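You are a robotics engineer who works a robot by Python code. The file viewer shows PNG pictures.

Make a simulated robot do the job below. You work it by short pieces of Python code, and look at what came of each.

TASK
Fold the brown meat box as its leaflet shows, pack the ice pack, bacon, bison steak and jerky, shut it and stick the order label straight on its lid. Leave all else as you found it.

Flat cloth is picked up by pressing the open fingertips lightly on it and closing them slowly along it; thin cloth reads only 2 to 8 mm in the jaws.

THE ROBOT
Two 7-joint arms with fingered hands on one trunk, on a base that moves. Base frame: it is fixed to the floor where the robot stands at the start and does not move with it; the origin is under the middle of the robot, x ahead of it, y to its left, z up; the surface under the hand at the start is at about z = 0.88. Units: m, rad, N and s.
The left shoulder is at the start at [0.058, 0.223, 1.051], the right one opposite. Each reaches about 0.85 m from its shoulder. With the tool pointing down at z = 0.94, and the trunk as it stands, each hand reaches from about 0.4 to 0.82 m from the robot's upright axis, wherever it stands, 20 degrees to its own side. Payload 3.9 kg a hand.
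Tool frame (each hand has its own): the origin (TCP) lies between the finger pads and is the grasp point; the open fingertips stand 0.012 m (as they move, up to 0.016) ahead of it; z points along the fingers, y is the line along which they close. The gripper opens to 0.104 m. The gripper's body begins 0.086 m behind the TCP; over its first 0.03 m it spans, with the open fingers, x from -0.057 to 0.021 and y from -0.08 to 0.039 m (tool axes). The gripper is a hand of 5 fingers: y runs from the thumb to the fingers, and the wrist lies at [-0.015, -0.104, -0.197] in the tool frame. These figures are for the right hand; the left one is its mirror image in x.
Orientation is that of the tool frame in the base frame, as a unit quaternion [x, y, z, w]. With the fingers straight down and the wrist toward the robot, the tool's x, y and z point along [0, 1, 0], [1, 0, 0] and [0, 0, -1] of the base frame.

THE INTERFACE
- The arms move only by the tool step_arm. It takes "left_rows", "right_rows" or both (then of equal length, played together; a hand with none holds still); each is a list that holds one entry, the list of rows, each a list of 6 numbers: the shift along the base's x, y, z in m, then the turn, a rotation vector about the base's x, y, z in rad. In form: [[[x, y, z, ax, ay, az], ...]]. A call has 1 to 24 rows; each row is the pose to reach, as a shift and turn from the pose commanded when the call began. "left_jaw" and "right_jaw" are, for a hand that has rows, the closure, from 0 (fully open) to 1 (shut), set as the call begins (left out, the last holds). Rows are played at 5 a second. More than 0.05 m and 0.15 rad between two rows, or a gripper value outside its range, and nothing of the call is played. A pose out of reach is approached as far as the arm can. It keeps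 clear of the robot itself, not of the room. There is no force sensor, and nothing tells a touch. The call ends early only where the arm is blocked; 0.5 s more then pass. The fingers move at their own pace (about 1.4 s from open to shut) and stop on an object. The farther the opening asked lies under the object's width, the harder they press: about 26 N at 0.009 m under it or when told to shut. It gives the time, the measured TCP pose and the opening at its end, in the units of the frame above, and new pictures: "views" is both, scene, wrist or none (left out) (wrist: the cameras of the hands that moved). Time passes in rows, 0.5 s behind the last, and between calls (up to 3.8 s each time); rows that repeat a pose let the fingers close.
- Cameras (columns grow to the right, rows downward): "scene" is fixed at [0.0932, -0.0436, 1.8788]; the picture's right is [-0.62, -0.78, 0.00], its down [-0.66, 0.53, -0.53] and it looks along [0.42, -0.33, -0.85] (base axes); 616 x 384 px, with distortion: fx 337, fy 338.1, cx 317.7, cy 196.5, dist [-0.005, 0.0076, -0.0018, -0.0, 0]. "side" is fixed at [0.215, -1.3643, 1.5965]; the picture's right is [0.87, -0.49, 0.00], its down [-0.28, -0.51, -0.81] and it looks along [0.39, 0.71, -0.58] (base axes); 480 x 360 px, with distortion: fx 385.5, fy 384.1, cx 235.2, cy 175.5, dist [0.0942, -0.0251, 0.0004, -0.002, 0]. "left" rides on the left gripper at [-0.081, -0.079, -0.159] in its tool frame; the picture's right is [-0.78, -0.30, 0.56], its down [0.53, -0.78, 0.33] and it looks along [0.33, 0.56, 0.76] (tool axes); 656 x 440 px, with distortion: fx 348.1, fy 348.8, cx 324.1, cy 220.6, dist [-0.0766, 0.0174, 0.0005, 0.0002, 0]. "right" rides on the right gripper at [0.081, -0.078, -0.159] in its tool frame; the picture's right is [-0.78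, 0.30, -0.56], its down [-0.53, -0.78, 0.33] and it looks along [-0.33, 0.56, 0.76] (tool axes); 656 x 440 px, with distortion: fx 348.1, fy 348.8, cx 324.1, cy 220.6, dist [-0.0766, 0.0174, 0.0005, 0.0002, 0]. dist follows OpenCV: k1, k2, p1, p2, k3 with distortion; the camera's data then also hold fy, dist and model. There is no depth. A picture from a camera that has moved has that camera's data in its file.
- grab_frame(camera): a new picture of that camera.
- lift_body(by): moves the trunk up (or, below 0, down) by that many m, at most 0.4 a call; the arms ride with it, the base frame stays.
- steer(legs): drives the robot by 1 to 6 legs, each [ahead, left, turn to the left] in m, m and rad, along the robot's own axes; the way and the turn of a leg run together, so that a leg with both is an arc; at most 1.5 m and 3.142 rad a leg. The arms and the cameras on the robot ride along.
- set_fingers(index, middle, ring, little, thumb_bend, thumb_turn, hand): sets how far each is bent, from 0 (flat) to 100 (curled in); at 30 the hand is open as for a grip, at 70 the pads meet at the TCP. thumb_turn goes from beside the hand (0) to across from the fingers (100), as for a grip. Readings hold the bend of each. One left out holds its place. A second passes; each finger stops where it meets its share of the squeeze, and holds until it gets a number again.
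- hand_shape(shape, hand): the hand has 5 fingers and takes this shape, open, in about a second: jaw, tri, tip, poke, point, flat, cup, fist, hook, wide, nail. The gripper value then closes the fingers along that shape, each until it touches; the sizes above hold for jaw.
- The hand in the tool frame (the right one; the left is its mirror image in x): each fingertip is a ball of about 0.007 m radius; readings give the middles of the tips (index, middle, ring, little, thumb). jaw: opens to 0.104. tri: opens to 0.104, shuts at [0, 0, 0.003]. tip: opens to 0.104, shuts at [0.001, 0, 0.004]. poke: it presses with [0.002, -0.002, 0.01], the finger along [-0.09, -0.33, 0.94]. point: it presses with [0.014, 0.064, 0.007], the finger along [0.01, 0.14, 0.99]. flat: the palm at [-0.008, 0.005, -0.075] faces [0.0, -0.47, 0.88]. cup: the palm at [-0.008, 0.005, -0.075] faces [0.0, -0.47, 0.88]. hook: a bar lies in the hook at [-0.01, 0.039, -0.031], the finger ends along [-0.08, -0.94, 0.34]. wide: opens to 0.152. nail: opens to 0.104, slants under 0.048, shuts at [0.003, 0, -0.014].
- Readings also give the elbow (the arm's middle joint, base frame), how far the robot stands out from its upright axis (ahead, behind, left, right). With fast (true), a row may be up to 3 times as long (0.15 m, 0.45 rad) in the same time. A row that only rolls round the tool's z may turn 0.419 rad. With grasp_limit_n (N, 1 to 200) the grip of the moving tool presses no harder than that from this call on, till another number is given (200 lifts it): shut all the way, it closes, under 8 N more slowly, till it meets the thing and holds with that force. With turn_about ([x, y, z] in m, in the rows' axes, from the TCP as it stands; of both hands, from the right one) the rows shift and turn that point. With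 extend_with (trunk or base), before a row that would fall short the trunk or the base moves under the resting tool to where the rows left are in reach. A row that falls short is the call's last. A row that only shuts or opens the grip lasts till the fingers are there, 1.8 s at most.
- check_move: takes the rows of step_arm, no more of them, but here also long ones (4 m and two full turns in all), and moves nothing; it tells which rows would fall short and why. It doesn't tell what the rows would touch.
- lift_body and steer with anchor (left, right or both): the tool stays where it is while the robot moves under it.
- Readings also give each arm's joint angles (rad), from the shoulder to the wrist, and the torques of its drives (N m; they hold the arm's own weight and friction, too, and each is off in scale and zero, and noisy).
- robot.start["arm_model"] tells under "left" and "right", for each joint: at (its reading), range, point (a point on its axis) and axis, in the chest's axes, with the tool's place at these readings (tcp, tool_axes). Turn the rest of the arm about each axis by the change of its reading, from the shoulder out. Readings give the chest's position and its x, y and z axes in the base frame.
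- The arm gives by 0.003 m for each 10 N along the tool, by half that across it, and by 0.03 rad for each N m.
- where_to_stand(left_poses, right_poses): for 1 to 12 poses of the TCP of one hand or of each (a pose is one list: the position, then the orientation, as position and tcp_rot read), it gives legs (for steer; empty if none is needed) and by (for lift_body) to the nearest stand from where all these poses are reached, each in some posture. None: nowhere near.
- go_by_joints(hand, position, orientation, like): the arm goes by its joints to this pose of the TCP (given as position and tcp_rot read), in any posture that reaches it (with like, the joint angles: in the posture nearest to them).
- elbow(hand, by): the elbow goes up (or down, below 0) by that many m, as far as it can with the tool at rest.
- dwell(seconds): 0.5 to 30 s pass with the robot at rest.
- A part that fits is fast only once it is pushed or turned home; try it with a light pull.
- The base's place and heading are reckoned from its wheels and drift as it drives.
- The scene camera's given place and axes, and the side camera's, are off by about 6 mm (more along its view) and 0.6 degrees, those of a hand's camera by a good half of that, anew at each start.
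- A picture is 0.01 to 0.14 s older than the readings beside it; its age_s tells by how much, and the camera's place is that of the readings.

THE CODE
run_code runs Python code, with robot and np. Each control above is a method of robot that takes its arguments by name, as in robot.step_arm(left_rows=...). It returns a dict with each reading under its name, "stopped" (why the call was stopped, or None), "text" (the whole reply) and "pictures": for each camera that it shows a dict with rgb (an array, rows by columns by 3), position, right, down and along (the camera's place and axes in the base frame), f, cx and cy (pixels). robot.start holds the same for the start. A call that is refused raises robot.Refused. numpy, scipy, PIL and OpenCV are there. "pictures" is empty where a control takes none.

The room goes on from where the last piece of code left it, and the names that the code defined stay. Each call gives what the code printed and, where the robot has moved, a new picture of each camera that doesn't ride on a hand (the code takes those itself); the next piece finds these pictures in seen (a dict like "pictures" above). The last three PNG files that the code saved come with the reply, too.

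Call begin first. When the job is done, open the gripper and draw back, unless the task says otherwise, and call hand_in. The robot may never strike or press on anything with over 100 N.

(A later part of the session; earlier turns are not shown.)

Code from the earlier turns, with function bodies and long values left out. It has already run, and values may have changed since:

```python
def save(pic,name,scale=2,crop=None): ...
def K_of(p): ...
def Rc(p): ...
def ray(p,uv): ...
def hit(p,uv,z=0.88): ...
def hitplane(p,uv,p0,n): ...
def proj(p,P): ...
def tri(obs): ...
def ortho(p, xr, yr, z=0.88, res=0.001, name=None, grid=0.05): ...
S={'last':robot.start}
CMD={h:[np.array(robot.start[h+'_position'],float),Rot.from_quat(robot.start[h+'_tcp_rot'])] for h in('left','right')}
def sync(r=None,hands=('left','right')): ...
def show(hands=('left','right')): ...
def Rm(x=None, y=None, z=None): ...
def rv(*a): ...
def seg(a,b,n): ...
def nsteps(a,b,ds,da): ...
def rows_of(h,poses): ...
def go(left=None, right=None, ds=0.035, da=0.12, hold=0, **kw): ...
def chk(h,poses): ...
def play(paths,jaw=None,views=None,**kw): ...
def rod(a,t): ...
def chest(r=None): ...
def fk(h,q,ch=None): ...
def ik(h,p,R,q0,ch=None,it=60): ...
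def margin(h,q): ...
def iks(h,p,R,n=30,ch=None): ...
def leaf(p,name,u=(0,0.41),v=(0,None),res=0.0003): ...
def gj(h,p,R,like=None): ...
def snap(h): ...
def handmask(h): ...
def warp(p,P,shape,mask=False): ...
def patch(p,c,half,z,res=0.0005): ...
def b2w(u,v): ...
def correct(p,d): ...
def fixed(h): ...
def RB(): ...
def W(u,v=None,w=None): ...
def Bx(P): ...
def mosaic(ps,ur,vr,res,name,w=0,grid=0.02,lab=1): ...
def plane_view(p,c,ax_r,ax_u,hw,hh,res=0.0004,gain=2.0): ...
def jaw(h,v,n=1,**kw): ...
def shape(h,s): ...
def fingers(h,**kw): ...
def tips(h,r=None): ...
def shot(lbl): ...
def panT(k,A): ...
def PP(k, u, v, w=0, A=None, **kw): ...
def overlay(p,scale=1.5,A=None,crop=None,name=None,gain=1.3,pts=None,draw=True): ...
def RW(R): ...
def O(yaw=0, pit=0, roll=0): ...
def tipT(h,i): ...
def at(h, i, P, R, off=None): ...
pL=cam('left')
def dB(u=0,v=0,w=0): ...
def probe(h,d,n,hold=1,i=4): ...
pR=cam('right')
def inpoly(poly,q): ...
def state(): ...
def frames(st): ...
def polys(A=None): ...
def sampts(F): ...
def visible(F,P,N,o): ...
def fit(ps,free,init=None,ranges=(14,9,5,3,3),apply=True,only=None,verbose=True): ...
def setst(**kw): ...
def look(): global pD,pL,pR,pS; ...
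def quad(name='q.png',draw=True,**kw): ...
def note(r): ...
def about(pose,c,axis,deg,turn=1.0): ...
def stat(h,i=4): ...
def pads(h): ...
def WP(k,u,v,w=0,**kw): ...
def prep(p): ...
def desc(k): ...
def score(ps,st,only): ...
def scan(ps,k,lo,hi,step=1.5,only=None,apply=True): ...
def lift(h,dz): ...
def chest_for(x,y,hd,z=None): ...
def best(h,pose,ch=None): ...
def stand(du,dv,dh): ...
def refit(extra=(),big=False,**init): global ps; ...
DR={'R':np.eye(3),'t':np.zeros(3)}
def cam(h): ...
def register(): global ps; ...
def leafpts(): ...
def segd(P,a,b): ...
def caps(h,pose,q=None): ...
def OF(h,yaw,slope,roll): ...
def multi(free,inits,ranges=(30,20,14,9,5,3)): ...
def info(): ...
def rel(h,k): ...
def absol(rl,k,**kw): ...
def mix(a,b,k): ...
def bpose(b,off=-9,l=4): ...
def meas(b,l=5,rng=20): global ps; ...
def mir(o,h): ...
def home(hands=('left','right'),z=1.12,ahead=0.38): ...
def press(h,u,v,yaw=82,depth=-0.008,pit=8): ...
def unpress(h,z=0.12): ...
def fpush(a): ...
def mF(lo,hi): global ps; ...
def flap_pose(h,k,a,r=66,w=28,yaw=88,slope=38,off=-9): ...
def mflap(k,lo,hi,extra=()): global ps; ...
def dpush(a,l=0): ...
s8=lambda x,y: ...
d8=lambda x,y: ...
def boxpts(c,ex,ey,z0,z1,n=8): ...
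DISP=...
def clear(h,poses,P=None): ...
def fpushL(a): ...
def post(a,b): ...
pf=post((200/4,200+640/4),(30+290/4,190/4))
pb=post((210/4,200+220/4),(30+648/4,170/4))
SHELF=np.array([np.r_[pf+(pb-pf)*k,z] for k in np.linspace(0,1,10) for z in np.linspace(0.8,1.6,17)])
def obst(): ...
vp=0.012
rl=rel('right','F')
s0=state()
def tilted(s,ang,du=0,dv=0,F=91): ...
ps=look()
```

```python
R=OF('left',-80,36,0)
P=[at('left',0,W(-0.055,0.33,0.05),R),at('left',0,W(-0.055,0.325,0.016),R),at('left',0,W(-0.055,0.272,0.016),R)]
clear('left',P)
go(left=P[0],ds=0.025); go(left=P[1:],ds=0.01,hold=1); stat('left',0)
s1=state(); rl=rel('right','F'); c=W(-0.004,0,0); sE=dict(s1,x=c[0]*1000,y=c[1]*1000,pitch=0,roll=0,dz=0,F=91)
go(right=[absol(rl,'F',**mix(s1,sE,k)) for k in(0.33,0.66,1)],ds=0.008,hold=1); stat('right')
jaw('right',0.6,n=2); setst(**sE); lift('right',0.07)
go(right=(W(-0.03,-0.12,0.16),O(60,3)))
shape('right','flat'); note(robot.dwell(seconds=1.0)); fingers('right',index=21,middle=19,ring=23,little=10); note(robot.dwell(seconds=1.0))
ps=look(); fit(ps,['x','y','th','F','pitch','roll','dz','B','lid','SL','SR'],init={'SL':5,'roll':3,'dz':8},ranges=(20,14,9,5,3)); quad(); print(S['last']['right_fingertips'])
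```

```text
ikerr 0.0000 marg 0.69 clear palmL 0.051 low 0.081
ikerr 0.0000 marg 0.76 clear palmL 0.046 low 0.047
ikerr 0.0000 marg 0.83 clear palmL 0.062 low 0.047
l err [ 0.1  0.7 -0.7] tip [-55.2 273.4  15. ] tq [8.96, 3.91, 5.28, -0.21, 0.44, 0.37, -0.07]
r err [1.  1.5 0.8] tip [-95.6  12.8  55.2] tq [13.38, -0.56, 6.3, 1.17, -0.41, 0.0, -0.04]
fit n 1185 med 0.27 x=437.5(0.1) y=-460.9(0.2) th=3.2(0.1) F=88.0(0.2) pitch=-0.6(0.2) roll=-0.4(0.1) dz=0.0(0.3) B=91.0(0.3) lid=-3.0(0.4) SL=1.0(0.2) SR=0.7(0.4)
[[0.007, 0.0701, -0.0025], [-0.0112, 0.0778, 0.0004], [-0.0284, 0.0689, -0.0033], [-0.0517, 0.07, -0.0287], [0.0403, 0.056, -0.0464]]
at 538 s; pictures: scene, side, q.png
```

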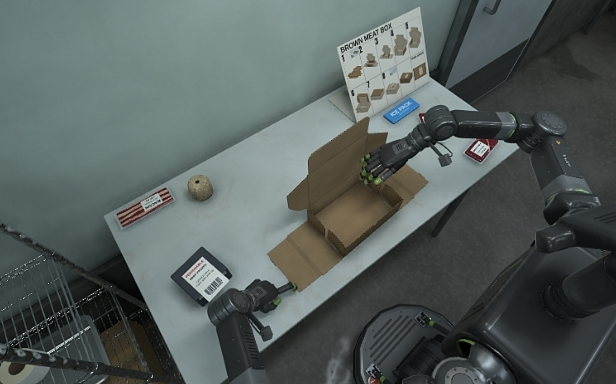

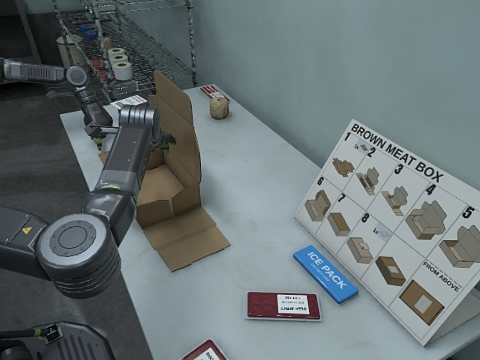

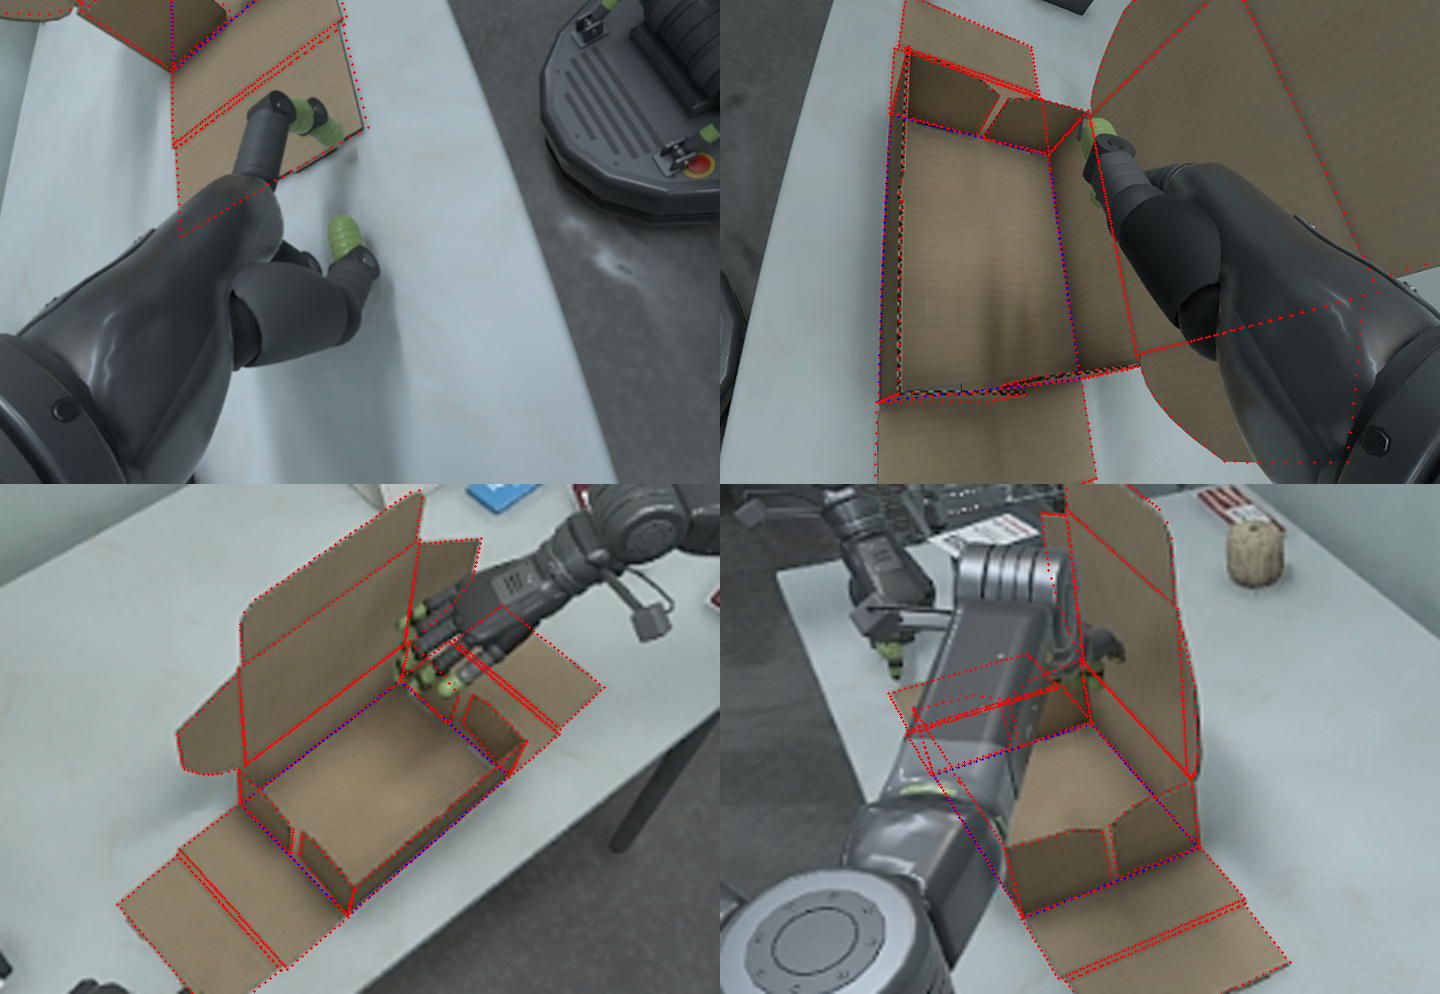

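```python
setst(pitch=0,roll=0,dz=0,SL=0,SR=0)
go(left=(CMD['left'][0]+dB(-0.01,0.04,0.04),None),right=(W(-0.09,-0.08,0.17),O(10,0)))
shape('left','flat'); shape('right','jaw'); jaw('right',0.5,n=8); print(S['last']['left_fingertips'],S['last']['left_bend'])
def pinch_tilt(h,ang,du=0,dv=0):
    global ps
    s=1 if h=='right' else -1
    refit(['F']); uF=Bx(WP('F',-142,0))[0]
    go(**{h:[(W(uF+0.001,0.012*s,0.13),O(0,0)),(W(uF+0.001,0.012*s,0.056),O(0,0))]},ds=0.02,hold=1)
    jaw(h,1.0,n=3); refit(['F'])
    rl=rel(h,'F'); s0=state()
    go(**{h:[absol(rl,'F',**tilted(s0,ang*k,du*k,dv*k,F=s0['F']+(92-s0['F'])*k)) for k in(0.25,0.5,0.75,1)]},ds=0.008,hold=2)
    setst(**tilted(s0,ang,du,dv)); ps=look(); fit(ps,['x','y','th','F','pitch','roll','dz','B','lid'],ranges=(20,14,9,5,3))
pinch_tilt('right',22,-10,0); quad()
R=OF('left',-84,11,0)
P=[at('left',1,W(-0.055,0.335,0.05),R),at('left',1,W(-0.055,0.33,0.014),R),at('left',1,W(-0.055,0.245,0.014),R)]
clear('left',P); print(Bx(P[-1][0]+R.apply(S['last']['left_fingertips']))*1000); print(Bx(WP('IL',-30,300)),Bx(WP('IL',-81,300)),Bx(WP('IL',0,300)))
```

```text
[[-0.0103, 0.0959, -0.0253], [0.0113, 0.1056, -0.0201], [0.0326, 0.0971, -0.0238], [0.0547, 0.0746, -0.036], [-0.0395, 0.0562, -0.0472]] [0.0, 0.0, 0.0, 1.0, 70.0, 0.0]
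fit n 1192 med 0.29 x=438.4(0.1) y=-461.1(0.2) th=3.3(0.1) F=87.0(0.2)
fit n 567 med 0.51 x=439.9(0.3) y=-469.6(0.3) th=-1.6(0.2) F=86.9(0.4)
fit n 1005 med 0.12 x=434.7(0.1) y=-475.0(0.2) th=-7.8(0.0) F=91.2(0.2) pitch=21.4(0.1) roll=0.1(0.1) dz=32.8(0.3) B=89.2(0.3) lid=-1.6(0.5)
ikerr 0.0001 marg 0.15 clear wrist -0.007 low 0.057
ikerr 0.0098 marg 0.23 clear wrist -0.024 low 0.021
ikerr 0.0000 marg 0.55 clear fore -0.000 low 0.021
[[ -77.6102  253.4795   16.1368]
 [ -55.      245.       14.    ]
 [ -34.7794  256.3864   15.0532]
 [ -15.4225  283.6428   20.1417]
 [-111.288   294.5525   25.4727]]
[-0.0279  0.3     0.0442] [-0.0753  0.3     0.0628] [0.0001 0.3    0.0332]
at 554 s; pictures: scene, side, q.png
```

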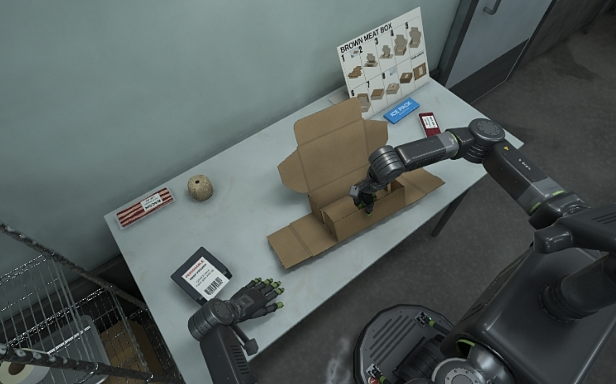

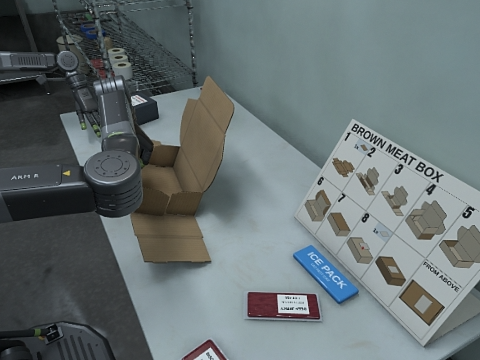

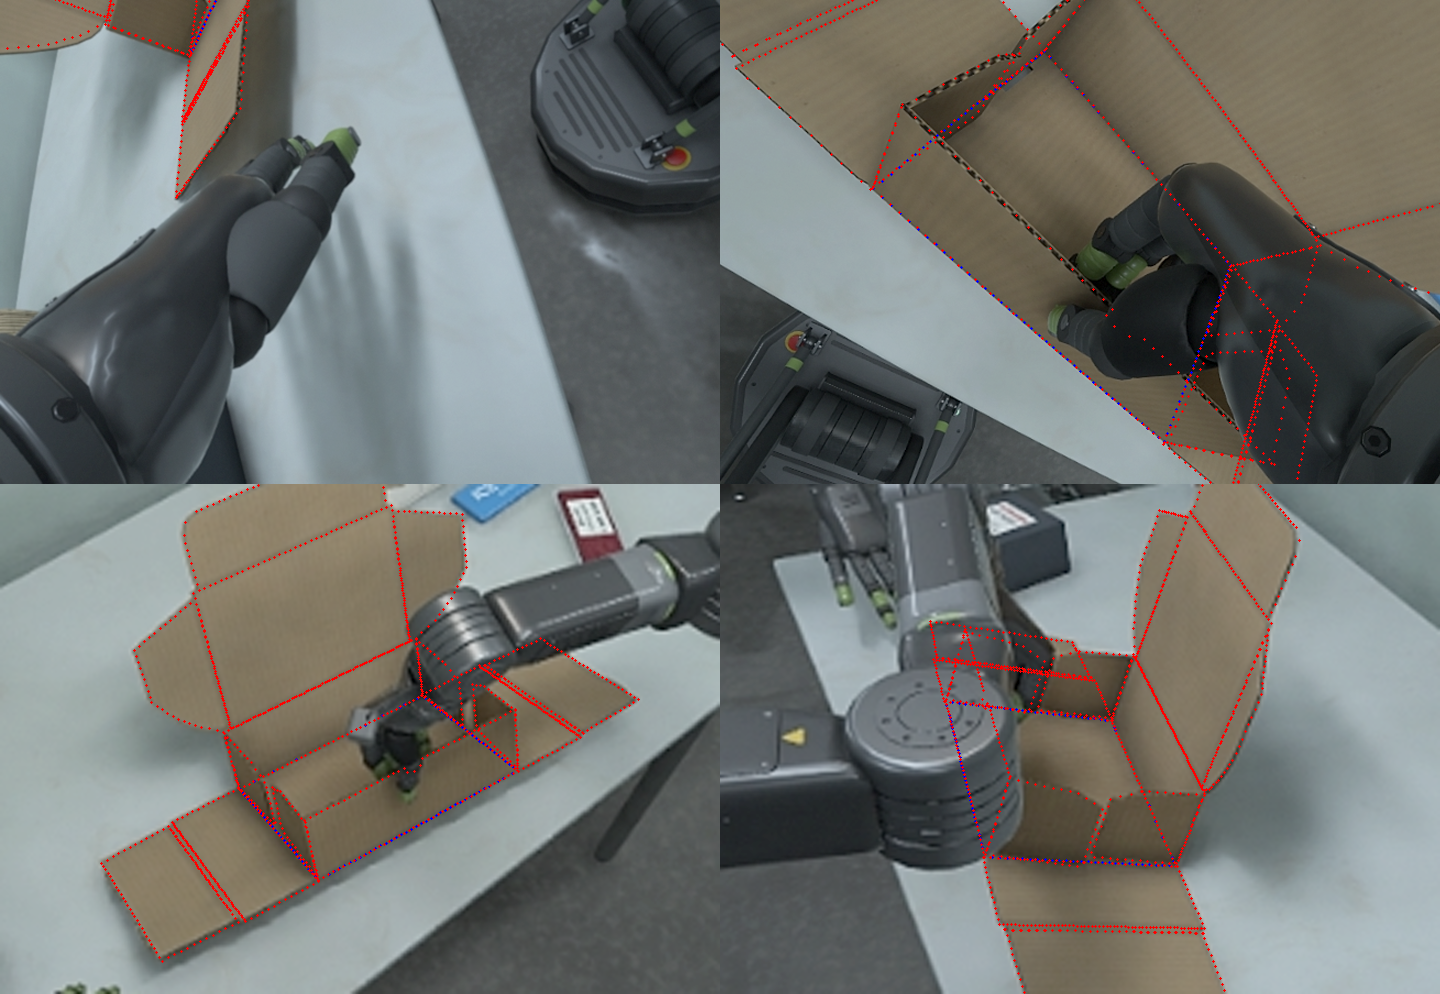

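```python
rl=rel('right','F'); s0=state(); s1=dict(s0,th=7,x=432,y=-462)
go(right=[absol(rl,'F',**mix(s0,s1,k)) for k in(0.5,1)],ds=0.006,da=0.03,hold=2)
setst(**s1); ps=look(); multi(['x','y','th','F','pitch','roll','dz'],[{'th':t} for t in(1,4,7)]); fit(ps,['x','y','th','F','pitch','roll','dz','B','lid'],ranges=(5,3)); quad()
R=OF('left',-82,12,0)
P=[at('left',1,W(-0.055,0.335,0.05),R),at('left',1,W(-0.055,0.33,0.013),R),at('left',1,W(-0.055,0.25,0.013),R)]
clear('left',P); print(chk('left',P)); print(Bx(WP('IL',-30,300)),Bx(WP('IL',-81,300)),Bx(WP('IL',0,300)),Bx(tips('left')))
```

```text
fit n 990 med 0.15 x=432.8(0.1) y=-461.3(0.2) th=7.6(0.1) F=92.6(0.2) pitch=21.1(0.1) roll=-0.1(0.1) dz=33.2(0.3) B=87.8(0.4) lid=-1.9(0.6)
ikerr 0.0000 marg 0.35 clear palmL 0.115 low 0.059
ikerr 0.0000 marg 0.33 clear palmL 0.118 low 0.022
ikerr 0.0002 marg 0.42 clear fore 0.122 low 0.022
every row is in reach
left fingertips at the last pose, as now bent (base frame): [[0.321, -0.216, 0.896], [0.346, -0.221, 0.894], [0.363, -0.206, 0.895], [0.379, -0.176, 0.901], [0.282, -0.181, 0.906]]
[-0.0281  0.3     0.0433] [-0.0757  0.3     0.0617] [-0.0001  0.3     0.0325] [[-0.0226  0.342   0.0467]
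 [-0.0001  0.3356  0.0402]
 [ 0.0202  0.3459  0.0451]
 [ 0.0398  0.3688  0.0604]
 [-0.0558  0.3746  0.0739]]
at 557 s; pictures: scene, side, q.png
```

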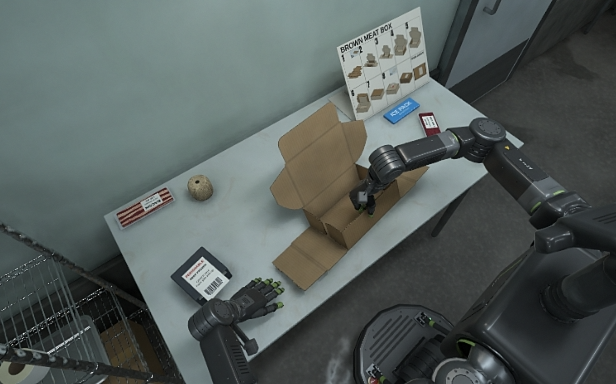

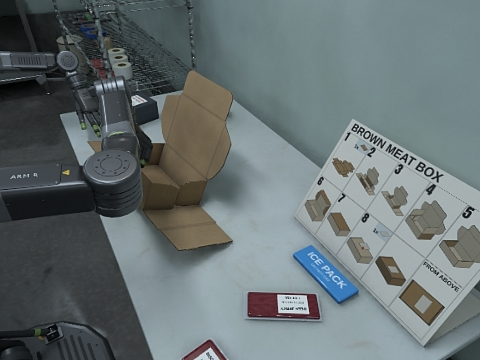

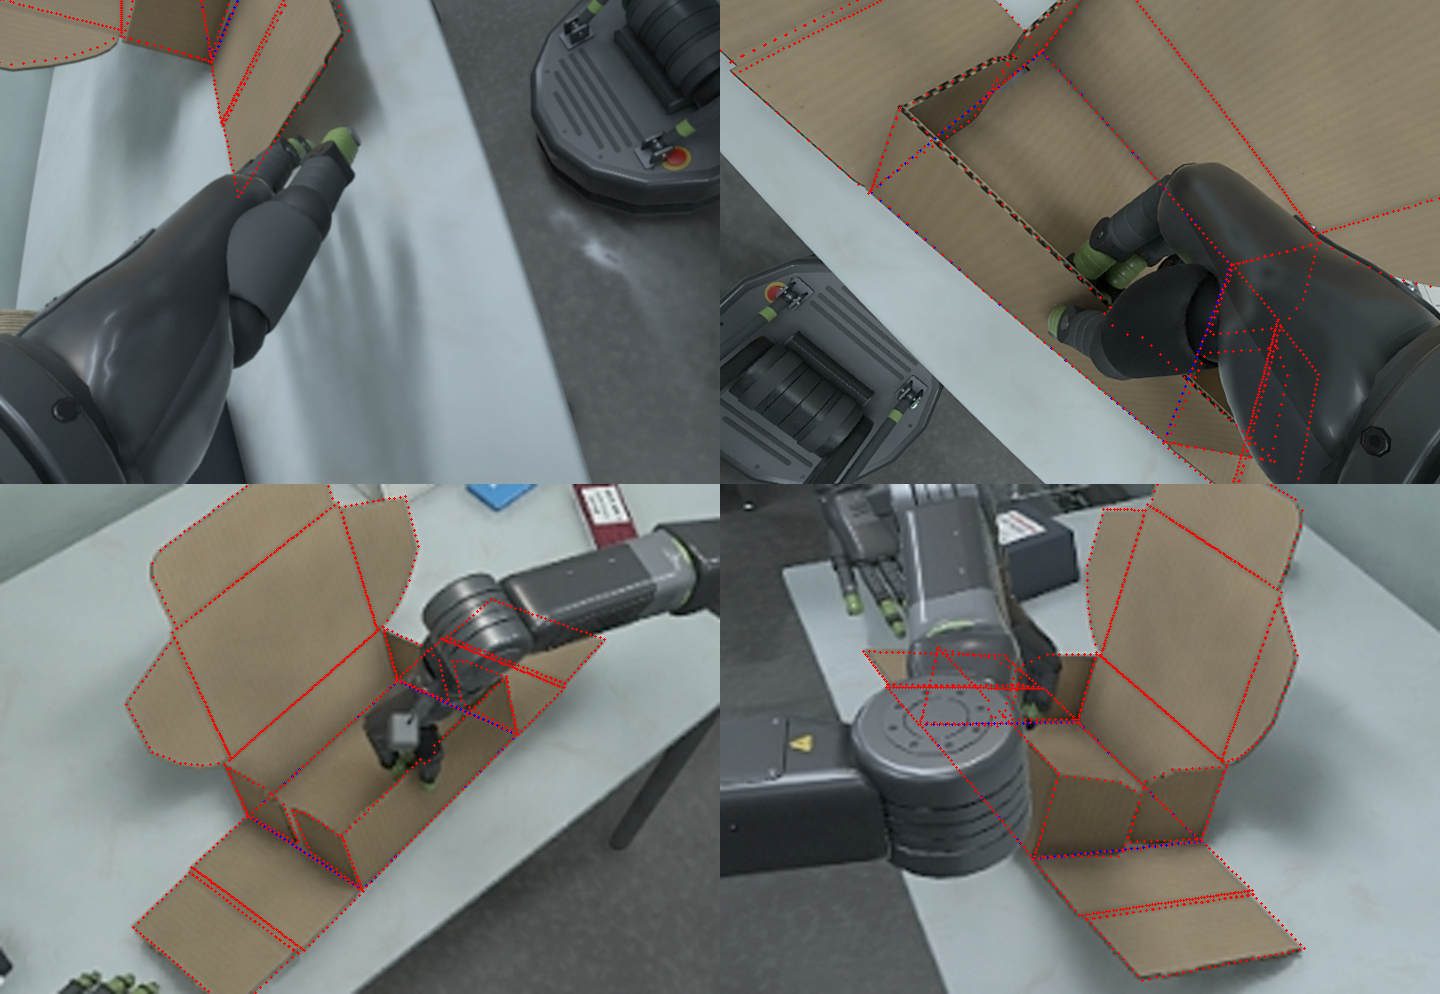

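```python
go(left=P[0],ds=0.02); go(left=P[1:],ds=0.01,hold=1); stat('left',1)
def setdown(h):
    s1=state(); rl=rel(h,'F'); c=W(-0.0865*(1-np.cos(np.radians(s1['pitch']))),0,0); sE=dict(s1,x=c[0]*1000,y=c[1]*1000,pitch=0,roll=0,dz=0,F=90)
    go(**{h:[absol(rl,'F',**mix(s1,sE,k)) for k in(0.33,0.66,1)]},ds=0.008,hold=1); stat(h)
    jaw(h,0.6,n=2); setst(**sE); lift(h,0.07)
setdown('right')
ps=look(); fit(ps,['x','y','th','F','pitch','roll','dz','B','lid','SL','SR'],init={'SL':5,'roll':3,'dz':8},ranges=(20,14,9,5,3)); quad()
go(right=(W(-0.04,-0.10,0.17),O(60,3)))
shape('right','flat'); note(robot.dwell(seconds=1.0)); fingers('right',index=21,middle=19,ring=23,little=10); note(robot.dwell(seconds=1.0)); print(S['last']['right_fingertips'],Bx(tips('left')))
```

```text
l err [ 1.4  0.3 -1.2] tip [-53.5 250.5  12.2] tq [6.82, 6.55, 4.9, 0.48, 0.71, 0.0, -0.09]
r err [ 0.   1.9 -1.2] tip [-100.3   12.5   51.8] tq [11.82, 0.5, 5.65, 1.93, -0.34, -0.06, -0.02]
fit n 1146 med 0.19 x=424.8(0.2) y=-459.8(0.2) th=9.0(0.1) F=86.4(0.2) pitch=0.2(0.1) roll=0.9(0.1) dz=2.6(0.2) B=87.2(0.2) lid=-0.5(0.4) SL=9.3(0.2) SR=1.4(0.3)
[[0.0073, 0.0713, -0.003], [-0.0112, 0.0779, 0.0004], [-0.0283, 0.0697, -0.0043], [-0.0522, 0.0704, -0.0293], [0.0417, 0.0559, -0.0475]] [[-0.0645  0.2555  0.0139]
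 [-0.0416  0.2481  0.0108]
 [-0.0215  0.2591  0.0136]
 [-0.0023  0.2873  0.0187]
 [-0.0983  0.2968  0.024 ]]
at 572 s; pictures: scene, side, q.png
```

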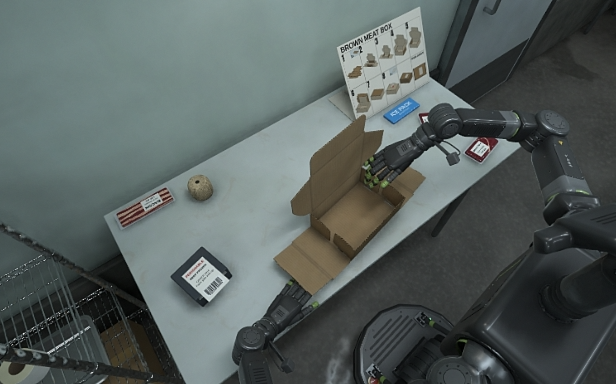

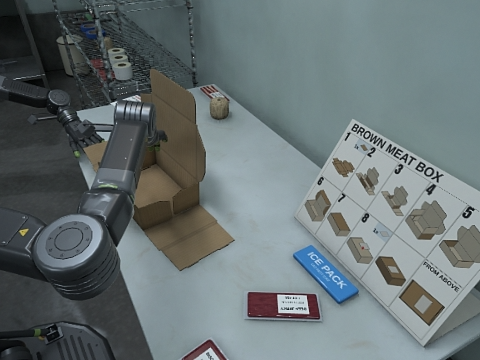

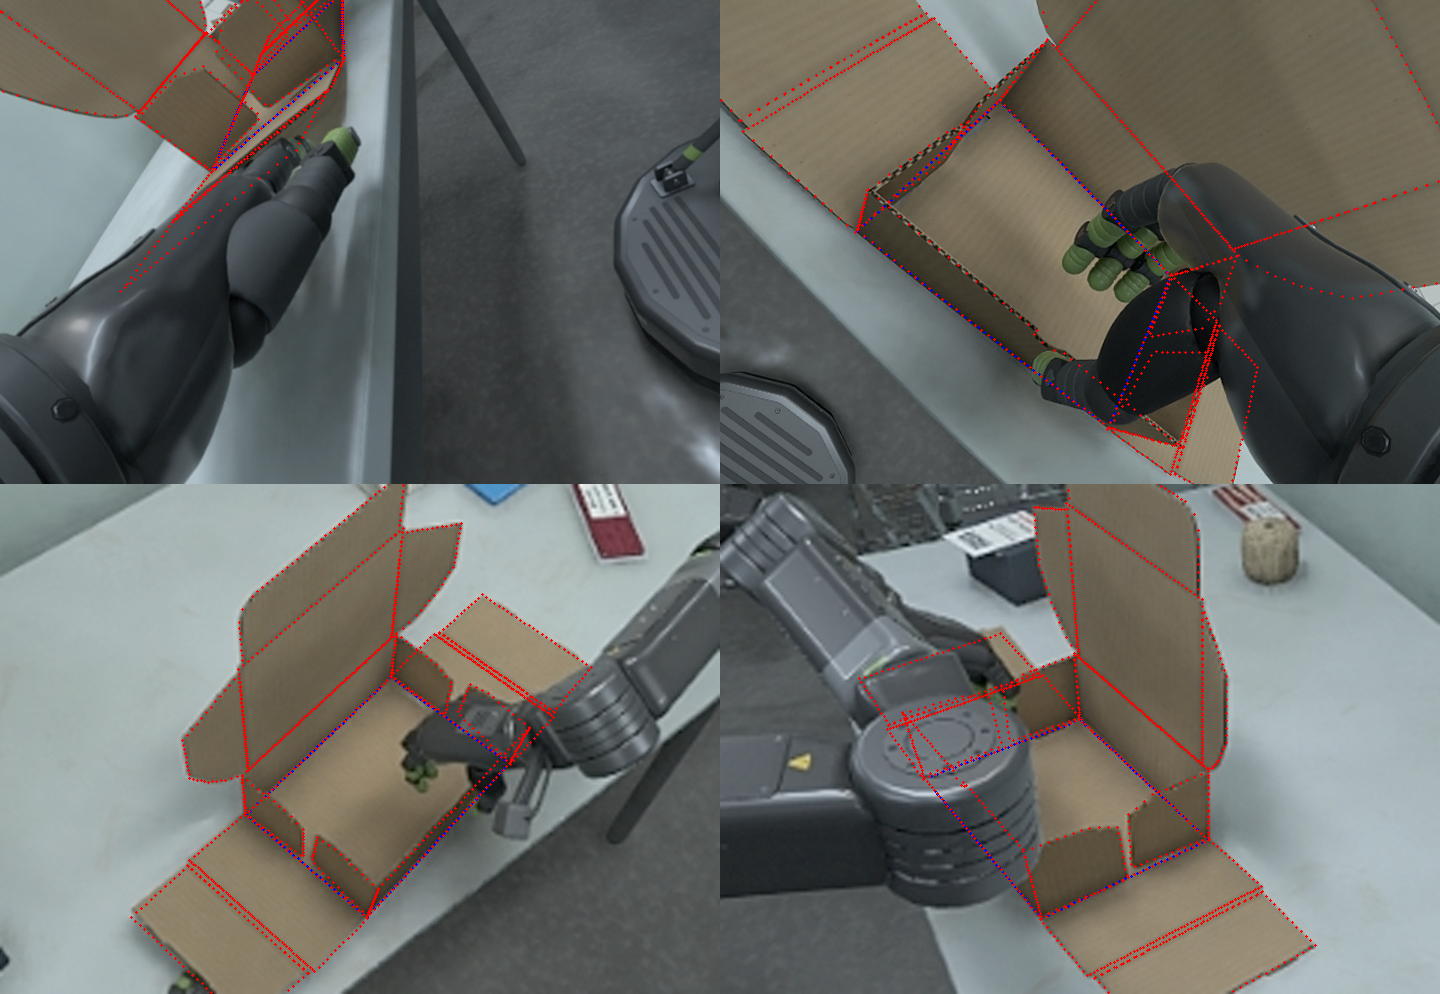

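```python
setst(pitch=0,roll=0,dz=0,SR=0)
press('right',0.005,-0.005,yaw=80,pit=3,depth=-0.010)
refit(['SL','F','B'])
oF=np.array([0.0113,0.1056,-0.0201])
def spose(h,S_,phi=0,u=-20,d=45,slope=20,yaw=85,o=None,off=-9):
    n='L' if h=='left' else 'R'; s=1 if n=='L' else -1
    return at(h,1,WP('I'+n,u,s*(217+d),off,**{'S'+n:S_,'r'+n:phi/2,'I'+n:phi/2}),OF(h,-yaw*s,slope,0),o)
P=[spose('left',a,u=-40+min(a,50)*0.6,slope=12+a*0.12) for a in(15,25,35,45,55,65,75,83,90)]
clear('left',P[::2])
go(left=P[:4],ds=0.01,hold=1); stat('left',1)
ps=look(); scan(ps,'SL',30,60,only=['SL']); fit(ps,['x','y','th','SL','IL'],ranges=(9,5,3)); quad('q1.png')
go(left=P[4:],ds=0.01,hold=1); stat('left',1)
ps=look(); scan(ps,'SL',70,95,only=['SL']); scan(ps,'IL',-10,30); fit(ps,['x','y','th','SL','IL','F','B','lid'],ranges=(9,5,3)); quad()
```

```text
r err [ 1.6  2.4 10.4] tip [ 6.4 -1.4  6. ] tq [5.85, 2.14, -0.14, -0.13, -1.62, -0.73, 0.04]
fit n 1178 med 0.29 x=425.2(0.1) y=-458.9(0.1) th=8.9(0.1) SL=12.9(0.2) F=87.1(0.1) B=87.5(0.1)
ikerr 0.0000 marg 0.45 clear wrist 0.112 low 0.039
ikerr 0.0001 marg 0.55 clear palmL 0.115 low 0.087
ikerr 0.0001 marg 0.65 clear wrist 0.136 low 0.127
ikerr 0.0000 marg 0.75 clear wrist 0.170 low 0.154
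ikerr 0.0000 marg 0.73 clear wrist 0.195 low 0.164
l err [ 1.6  1.8 -0.1] tip [-11.6 229.8  89. ] tq [9.14, 3.23, 6.0, 0.31, 0.78, 0.65, 0.0]
scan SL [(39.0, 5.2), (54.0, 5.0), (30.0, 4.2)]
fit n 1184 med 0.27 x=425.8(0.1) y=-459.9(0.1) th=9.0(0.0) SL=37.6(0.4) IL=10.9(1.1)
l err [ 0.  -0.5 -0.9] tip [-11.  134.5 136. ] tq [8.58, 1.2, 5.8, 0.07, 0.6, 1.03, -0.09]
scan SL [(89.5, 7.1)]
scan IL [(-1.0, 10.0)]
fit n 1159 med 0.29 x=426.8(0.2) y=-458.4(0.1) th=9.1(0.1) SL=86.4(0.6) IL=8.6(1.4) F=85.7(0.2) B=89.3(0.3) lid=-2.8(0.4)
at 584 s; pictures: scene, side, q1.png, q.png
```

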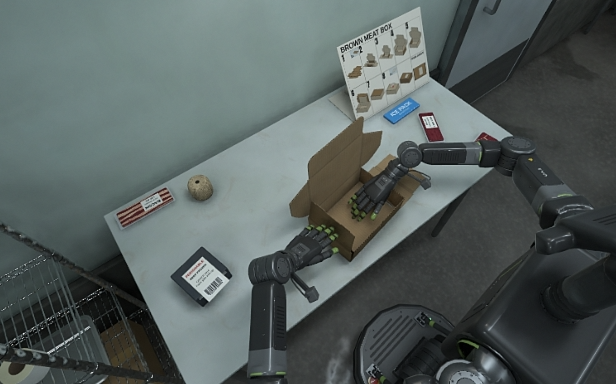

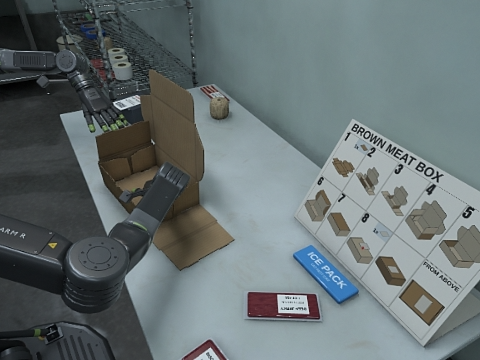

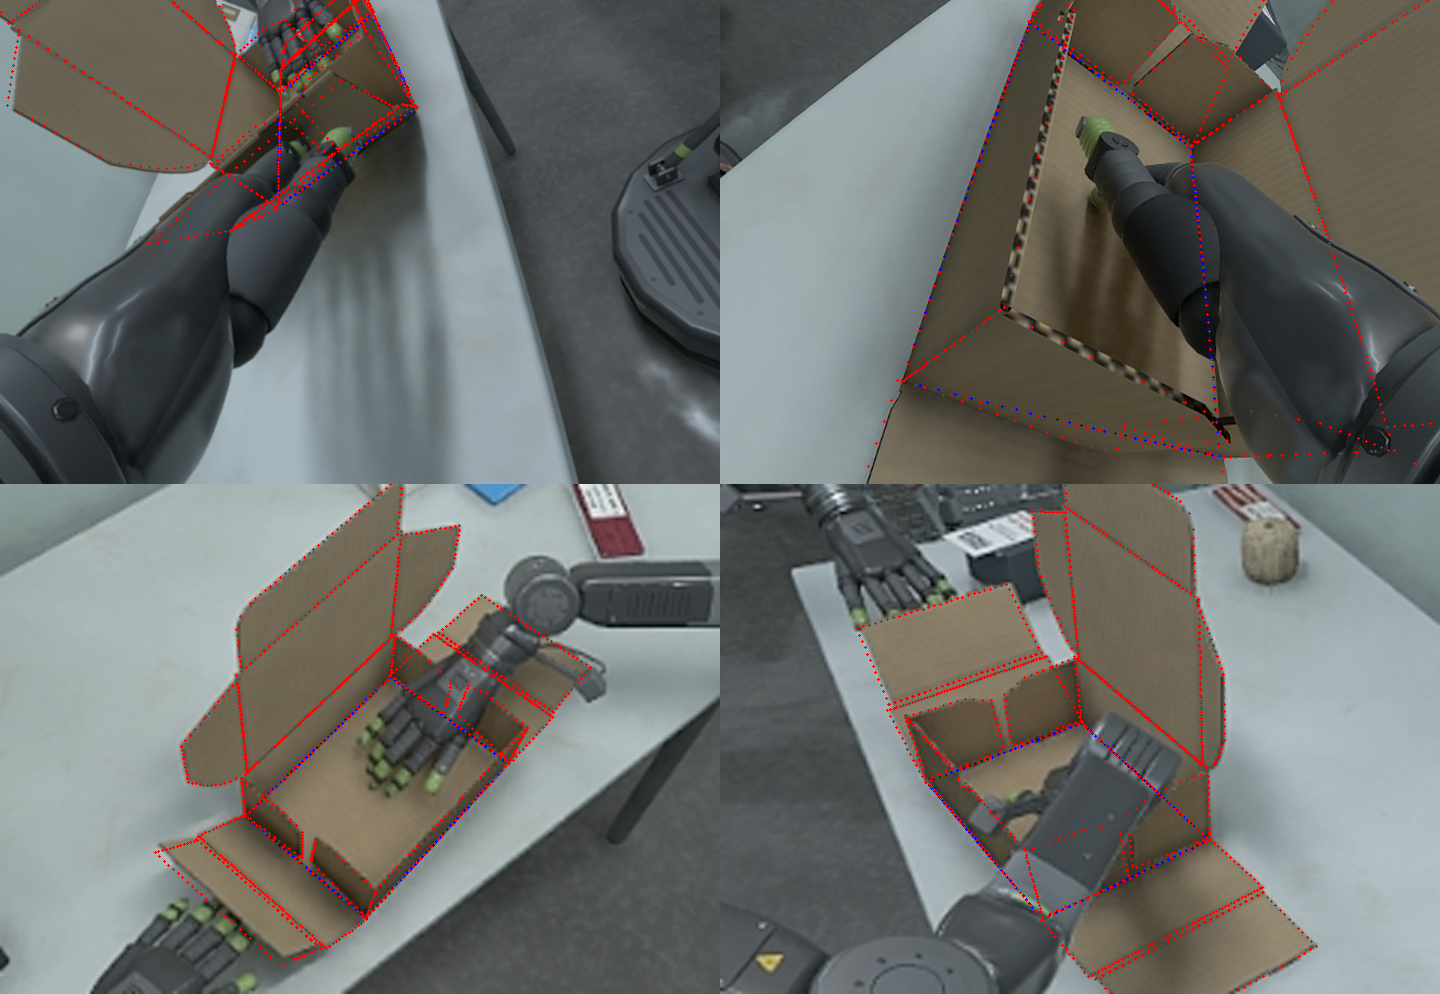

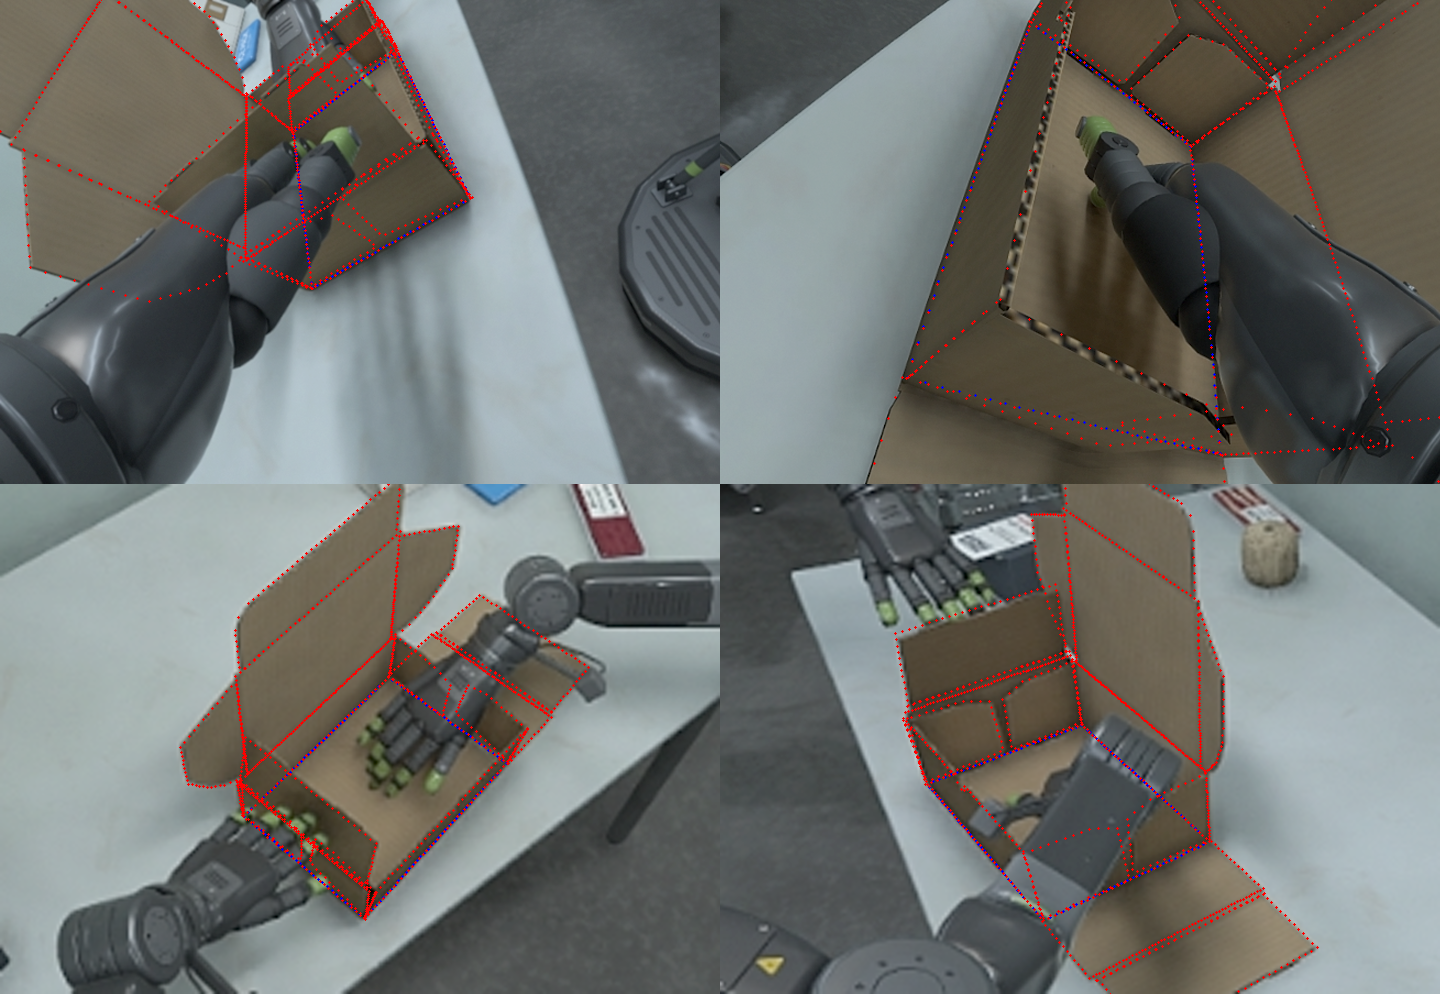

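```python
P=[spose('left',90,f,u=-10,d=52,slope=23+f*0.2) for f in(10,25,40,55,70,85,95)]
go(left=P,ds=0.008,hold=1); stat('left',1); stat('right',1)
ps=look(); setst(SL=90,rL=47,IL=47); fit(ps,['x','y','th','SL','rL','IL','F','B','lid'],ranges=(14,9,5,3)); quad(); 
overlay(pL,2.2,crop=(130,0,560,300),draw=False,name='l.png'); _=overlay(pR,2.2,crop=(230,0,656,250),draw=False,name='r.png')
```

```text
l err [0.1 0.4 1.2] tip [-7.5 67.9 97.8] tq [10.69, -1.15, 5.54, -0.6, 0.17, 0.52, -0.06]
r err [ 0.8  3.7 10.9] tip [ 3.2 -1.7  6.4] tq [6.6, 3.52, -0.63, -1.15, -2.05, -1.2, 0.01]
fit n 1045 med 0.29 x=426.9(0.2) y=-458.5(0.1) th=9.1(0.1) SL=89.8(0.5) rL=67.4(4.8) IL=20.1(4.9) F=85.8(0.2) B=88.8(0.3) lid=-1.9(0.5)
at 587 s; pictures: scene, side, q.png, l.png, r.png
```

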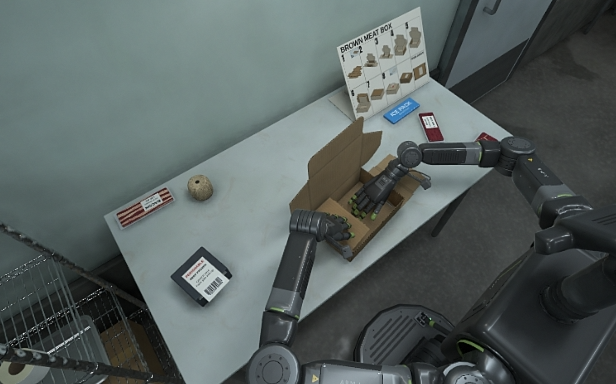

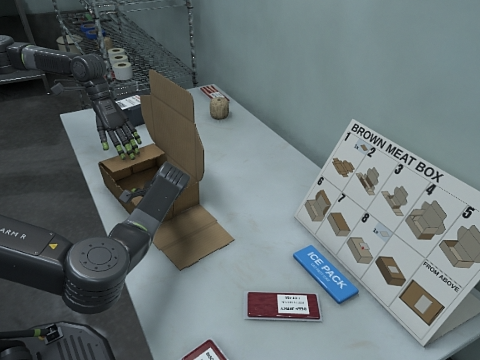

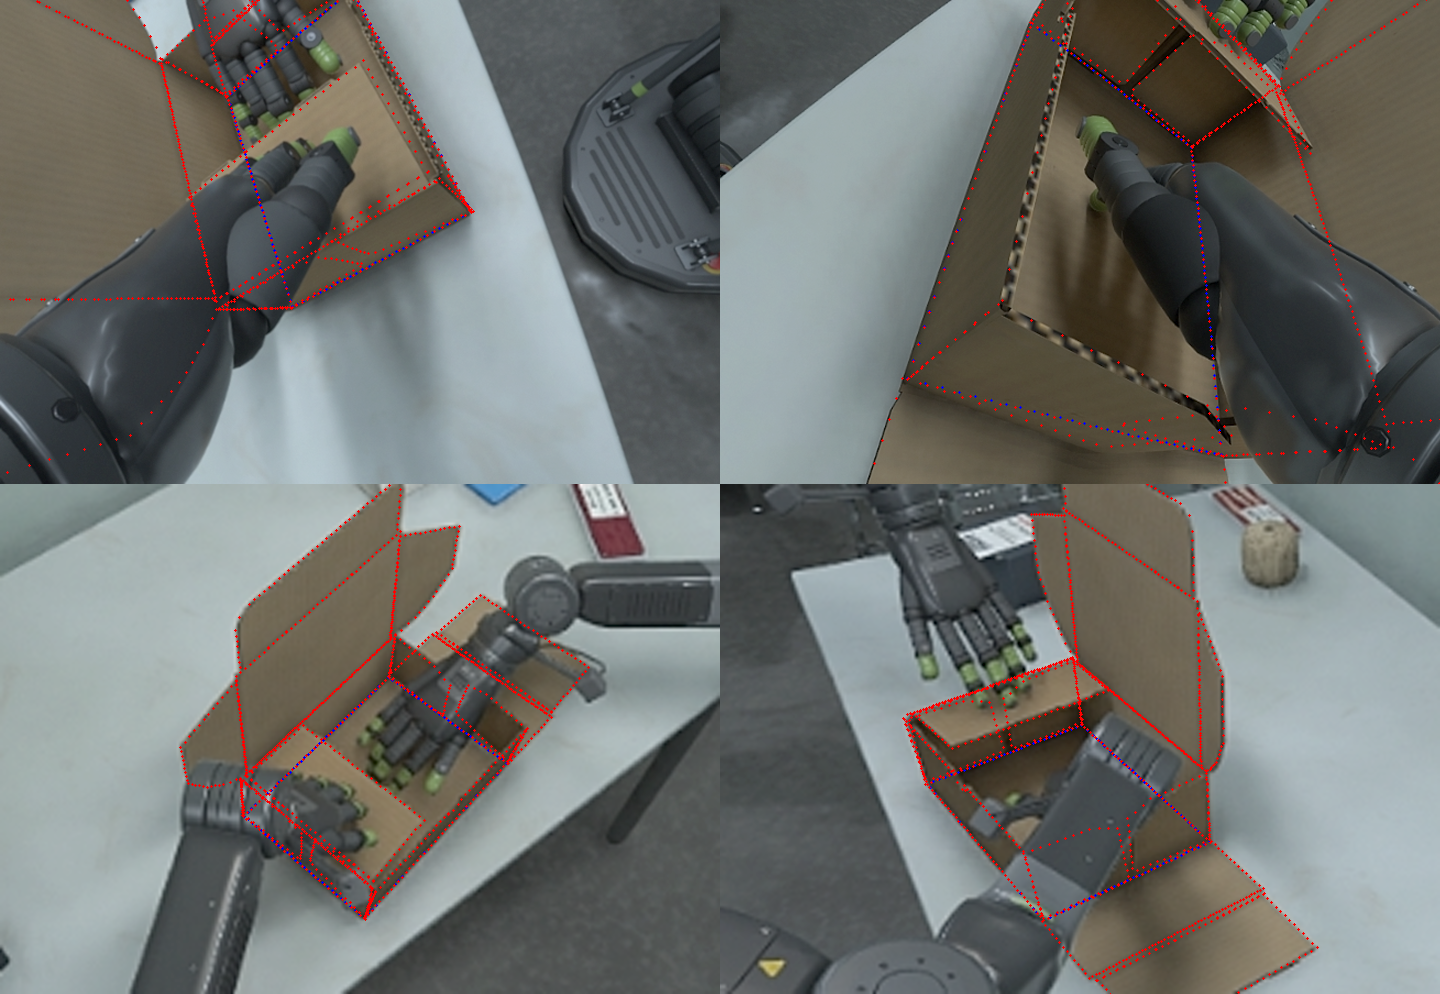

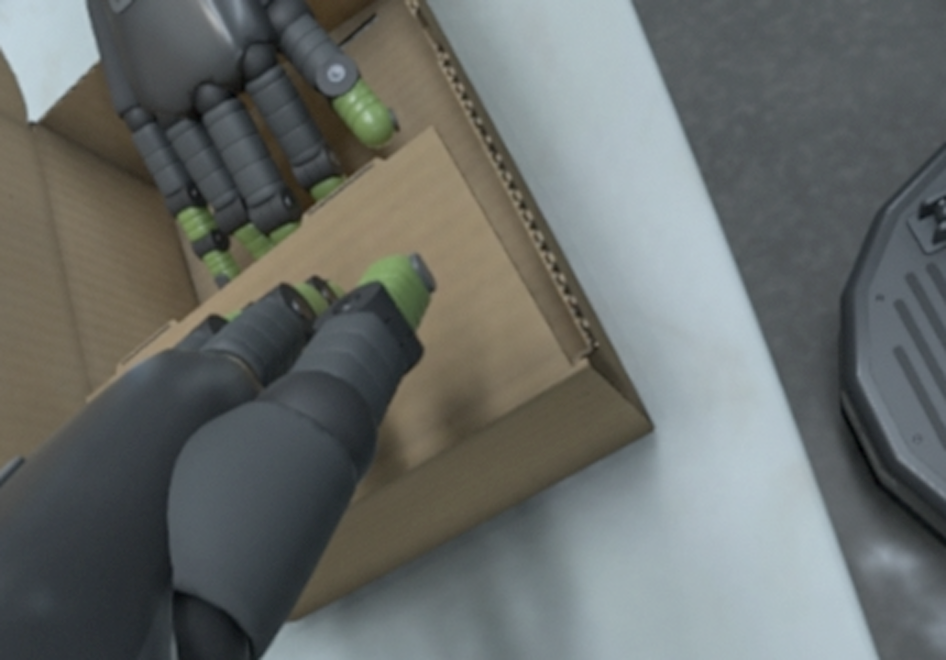

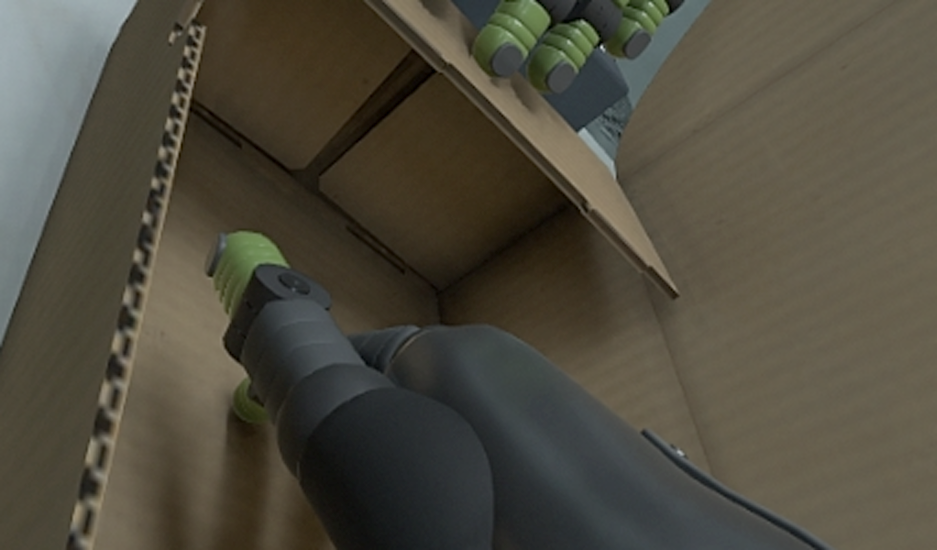

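```python
go(left=[spose('left',90,f,u=-10,d=52,slope=23+f*0.2) for f in(70,45)]+[spose('left',a,45,u=-10,d=52,slope=30) for a in(70,50,35)],ds=0.012,hold=1)
go(left=(CMD['left'][0]+dB(0,-0.01,0.05),O(-88,15)))
shape('left','jaw'); note(robot.dwell(seconds=1.5)); print(S['last']['left_fingertips'],S['last']['left_bend'])
ps=look(); setst(rL=45,IL=0); scan(ps,'SL',30,80,only=['SL']); scan(ps,'rL',10,90); fit(ps,['x','y','th','SL','rL','IL','F','B','lid'],ranges=(9,5,3)); quad()
```

```text
[[-0.0057, 0.0574, 0.0033], [0.0111, 0.0602, 0.0034], [0.0275, 0.0602, -0.0002], [0.0425, 0.057, -0.0192], [-0.0002, -0.0601, 0.0015]] [30.0, 30.0, 30.0, 31.0, 30.0, 97.0]
scan SL [(64.5, 7.0)]
scan rL [(40.0, 8.4), (10.0, 3.4), (67.0, 3.1)]
fit n 1246 med 0.29 x=425.8(0.1) y=-460.3(0.1) th=9.2(0.0) SL=59.7(0.4) rL=99.4(6.0) IL=-53.8(6.5) F=86.4(0.1) B=89.1(0.3) lid=-3.1(0.4)
at 594 s; pictures: scene, side, q.png
```

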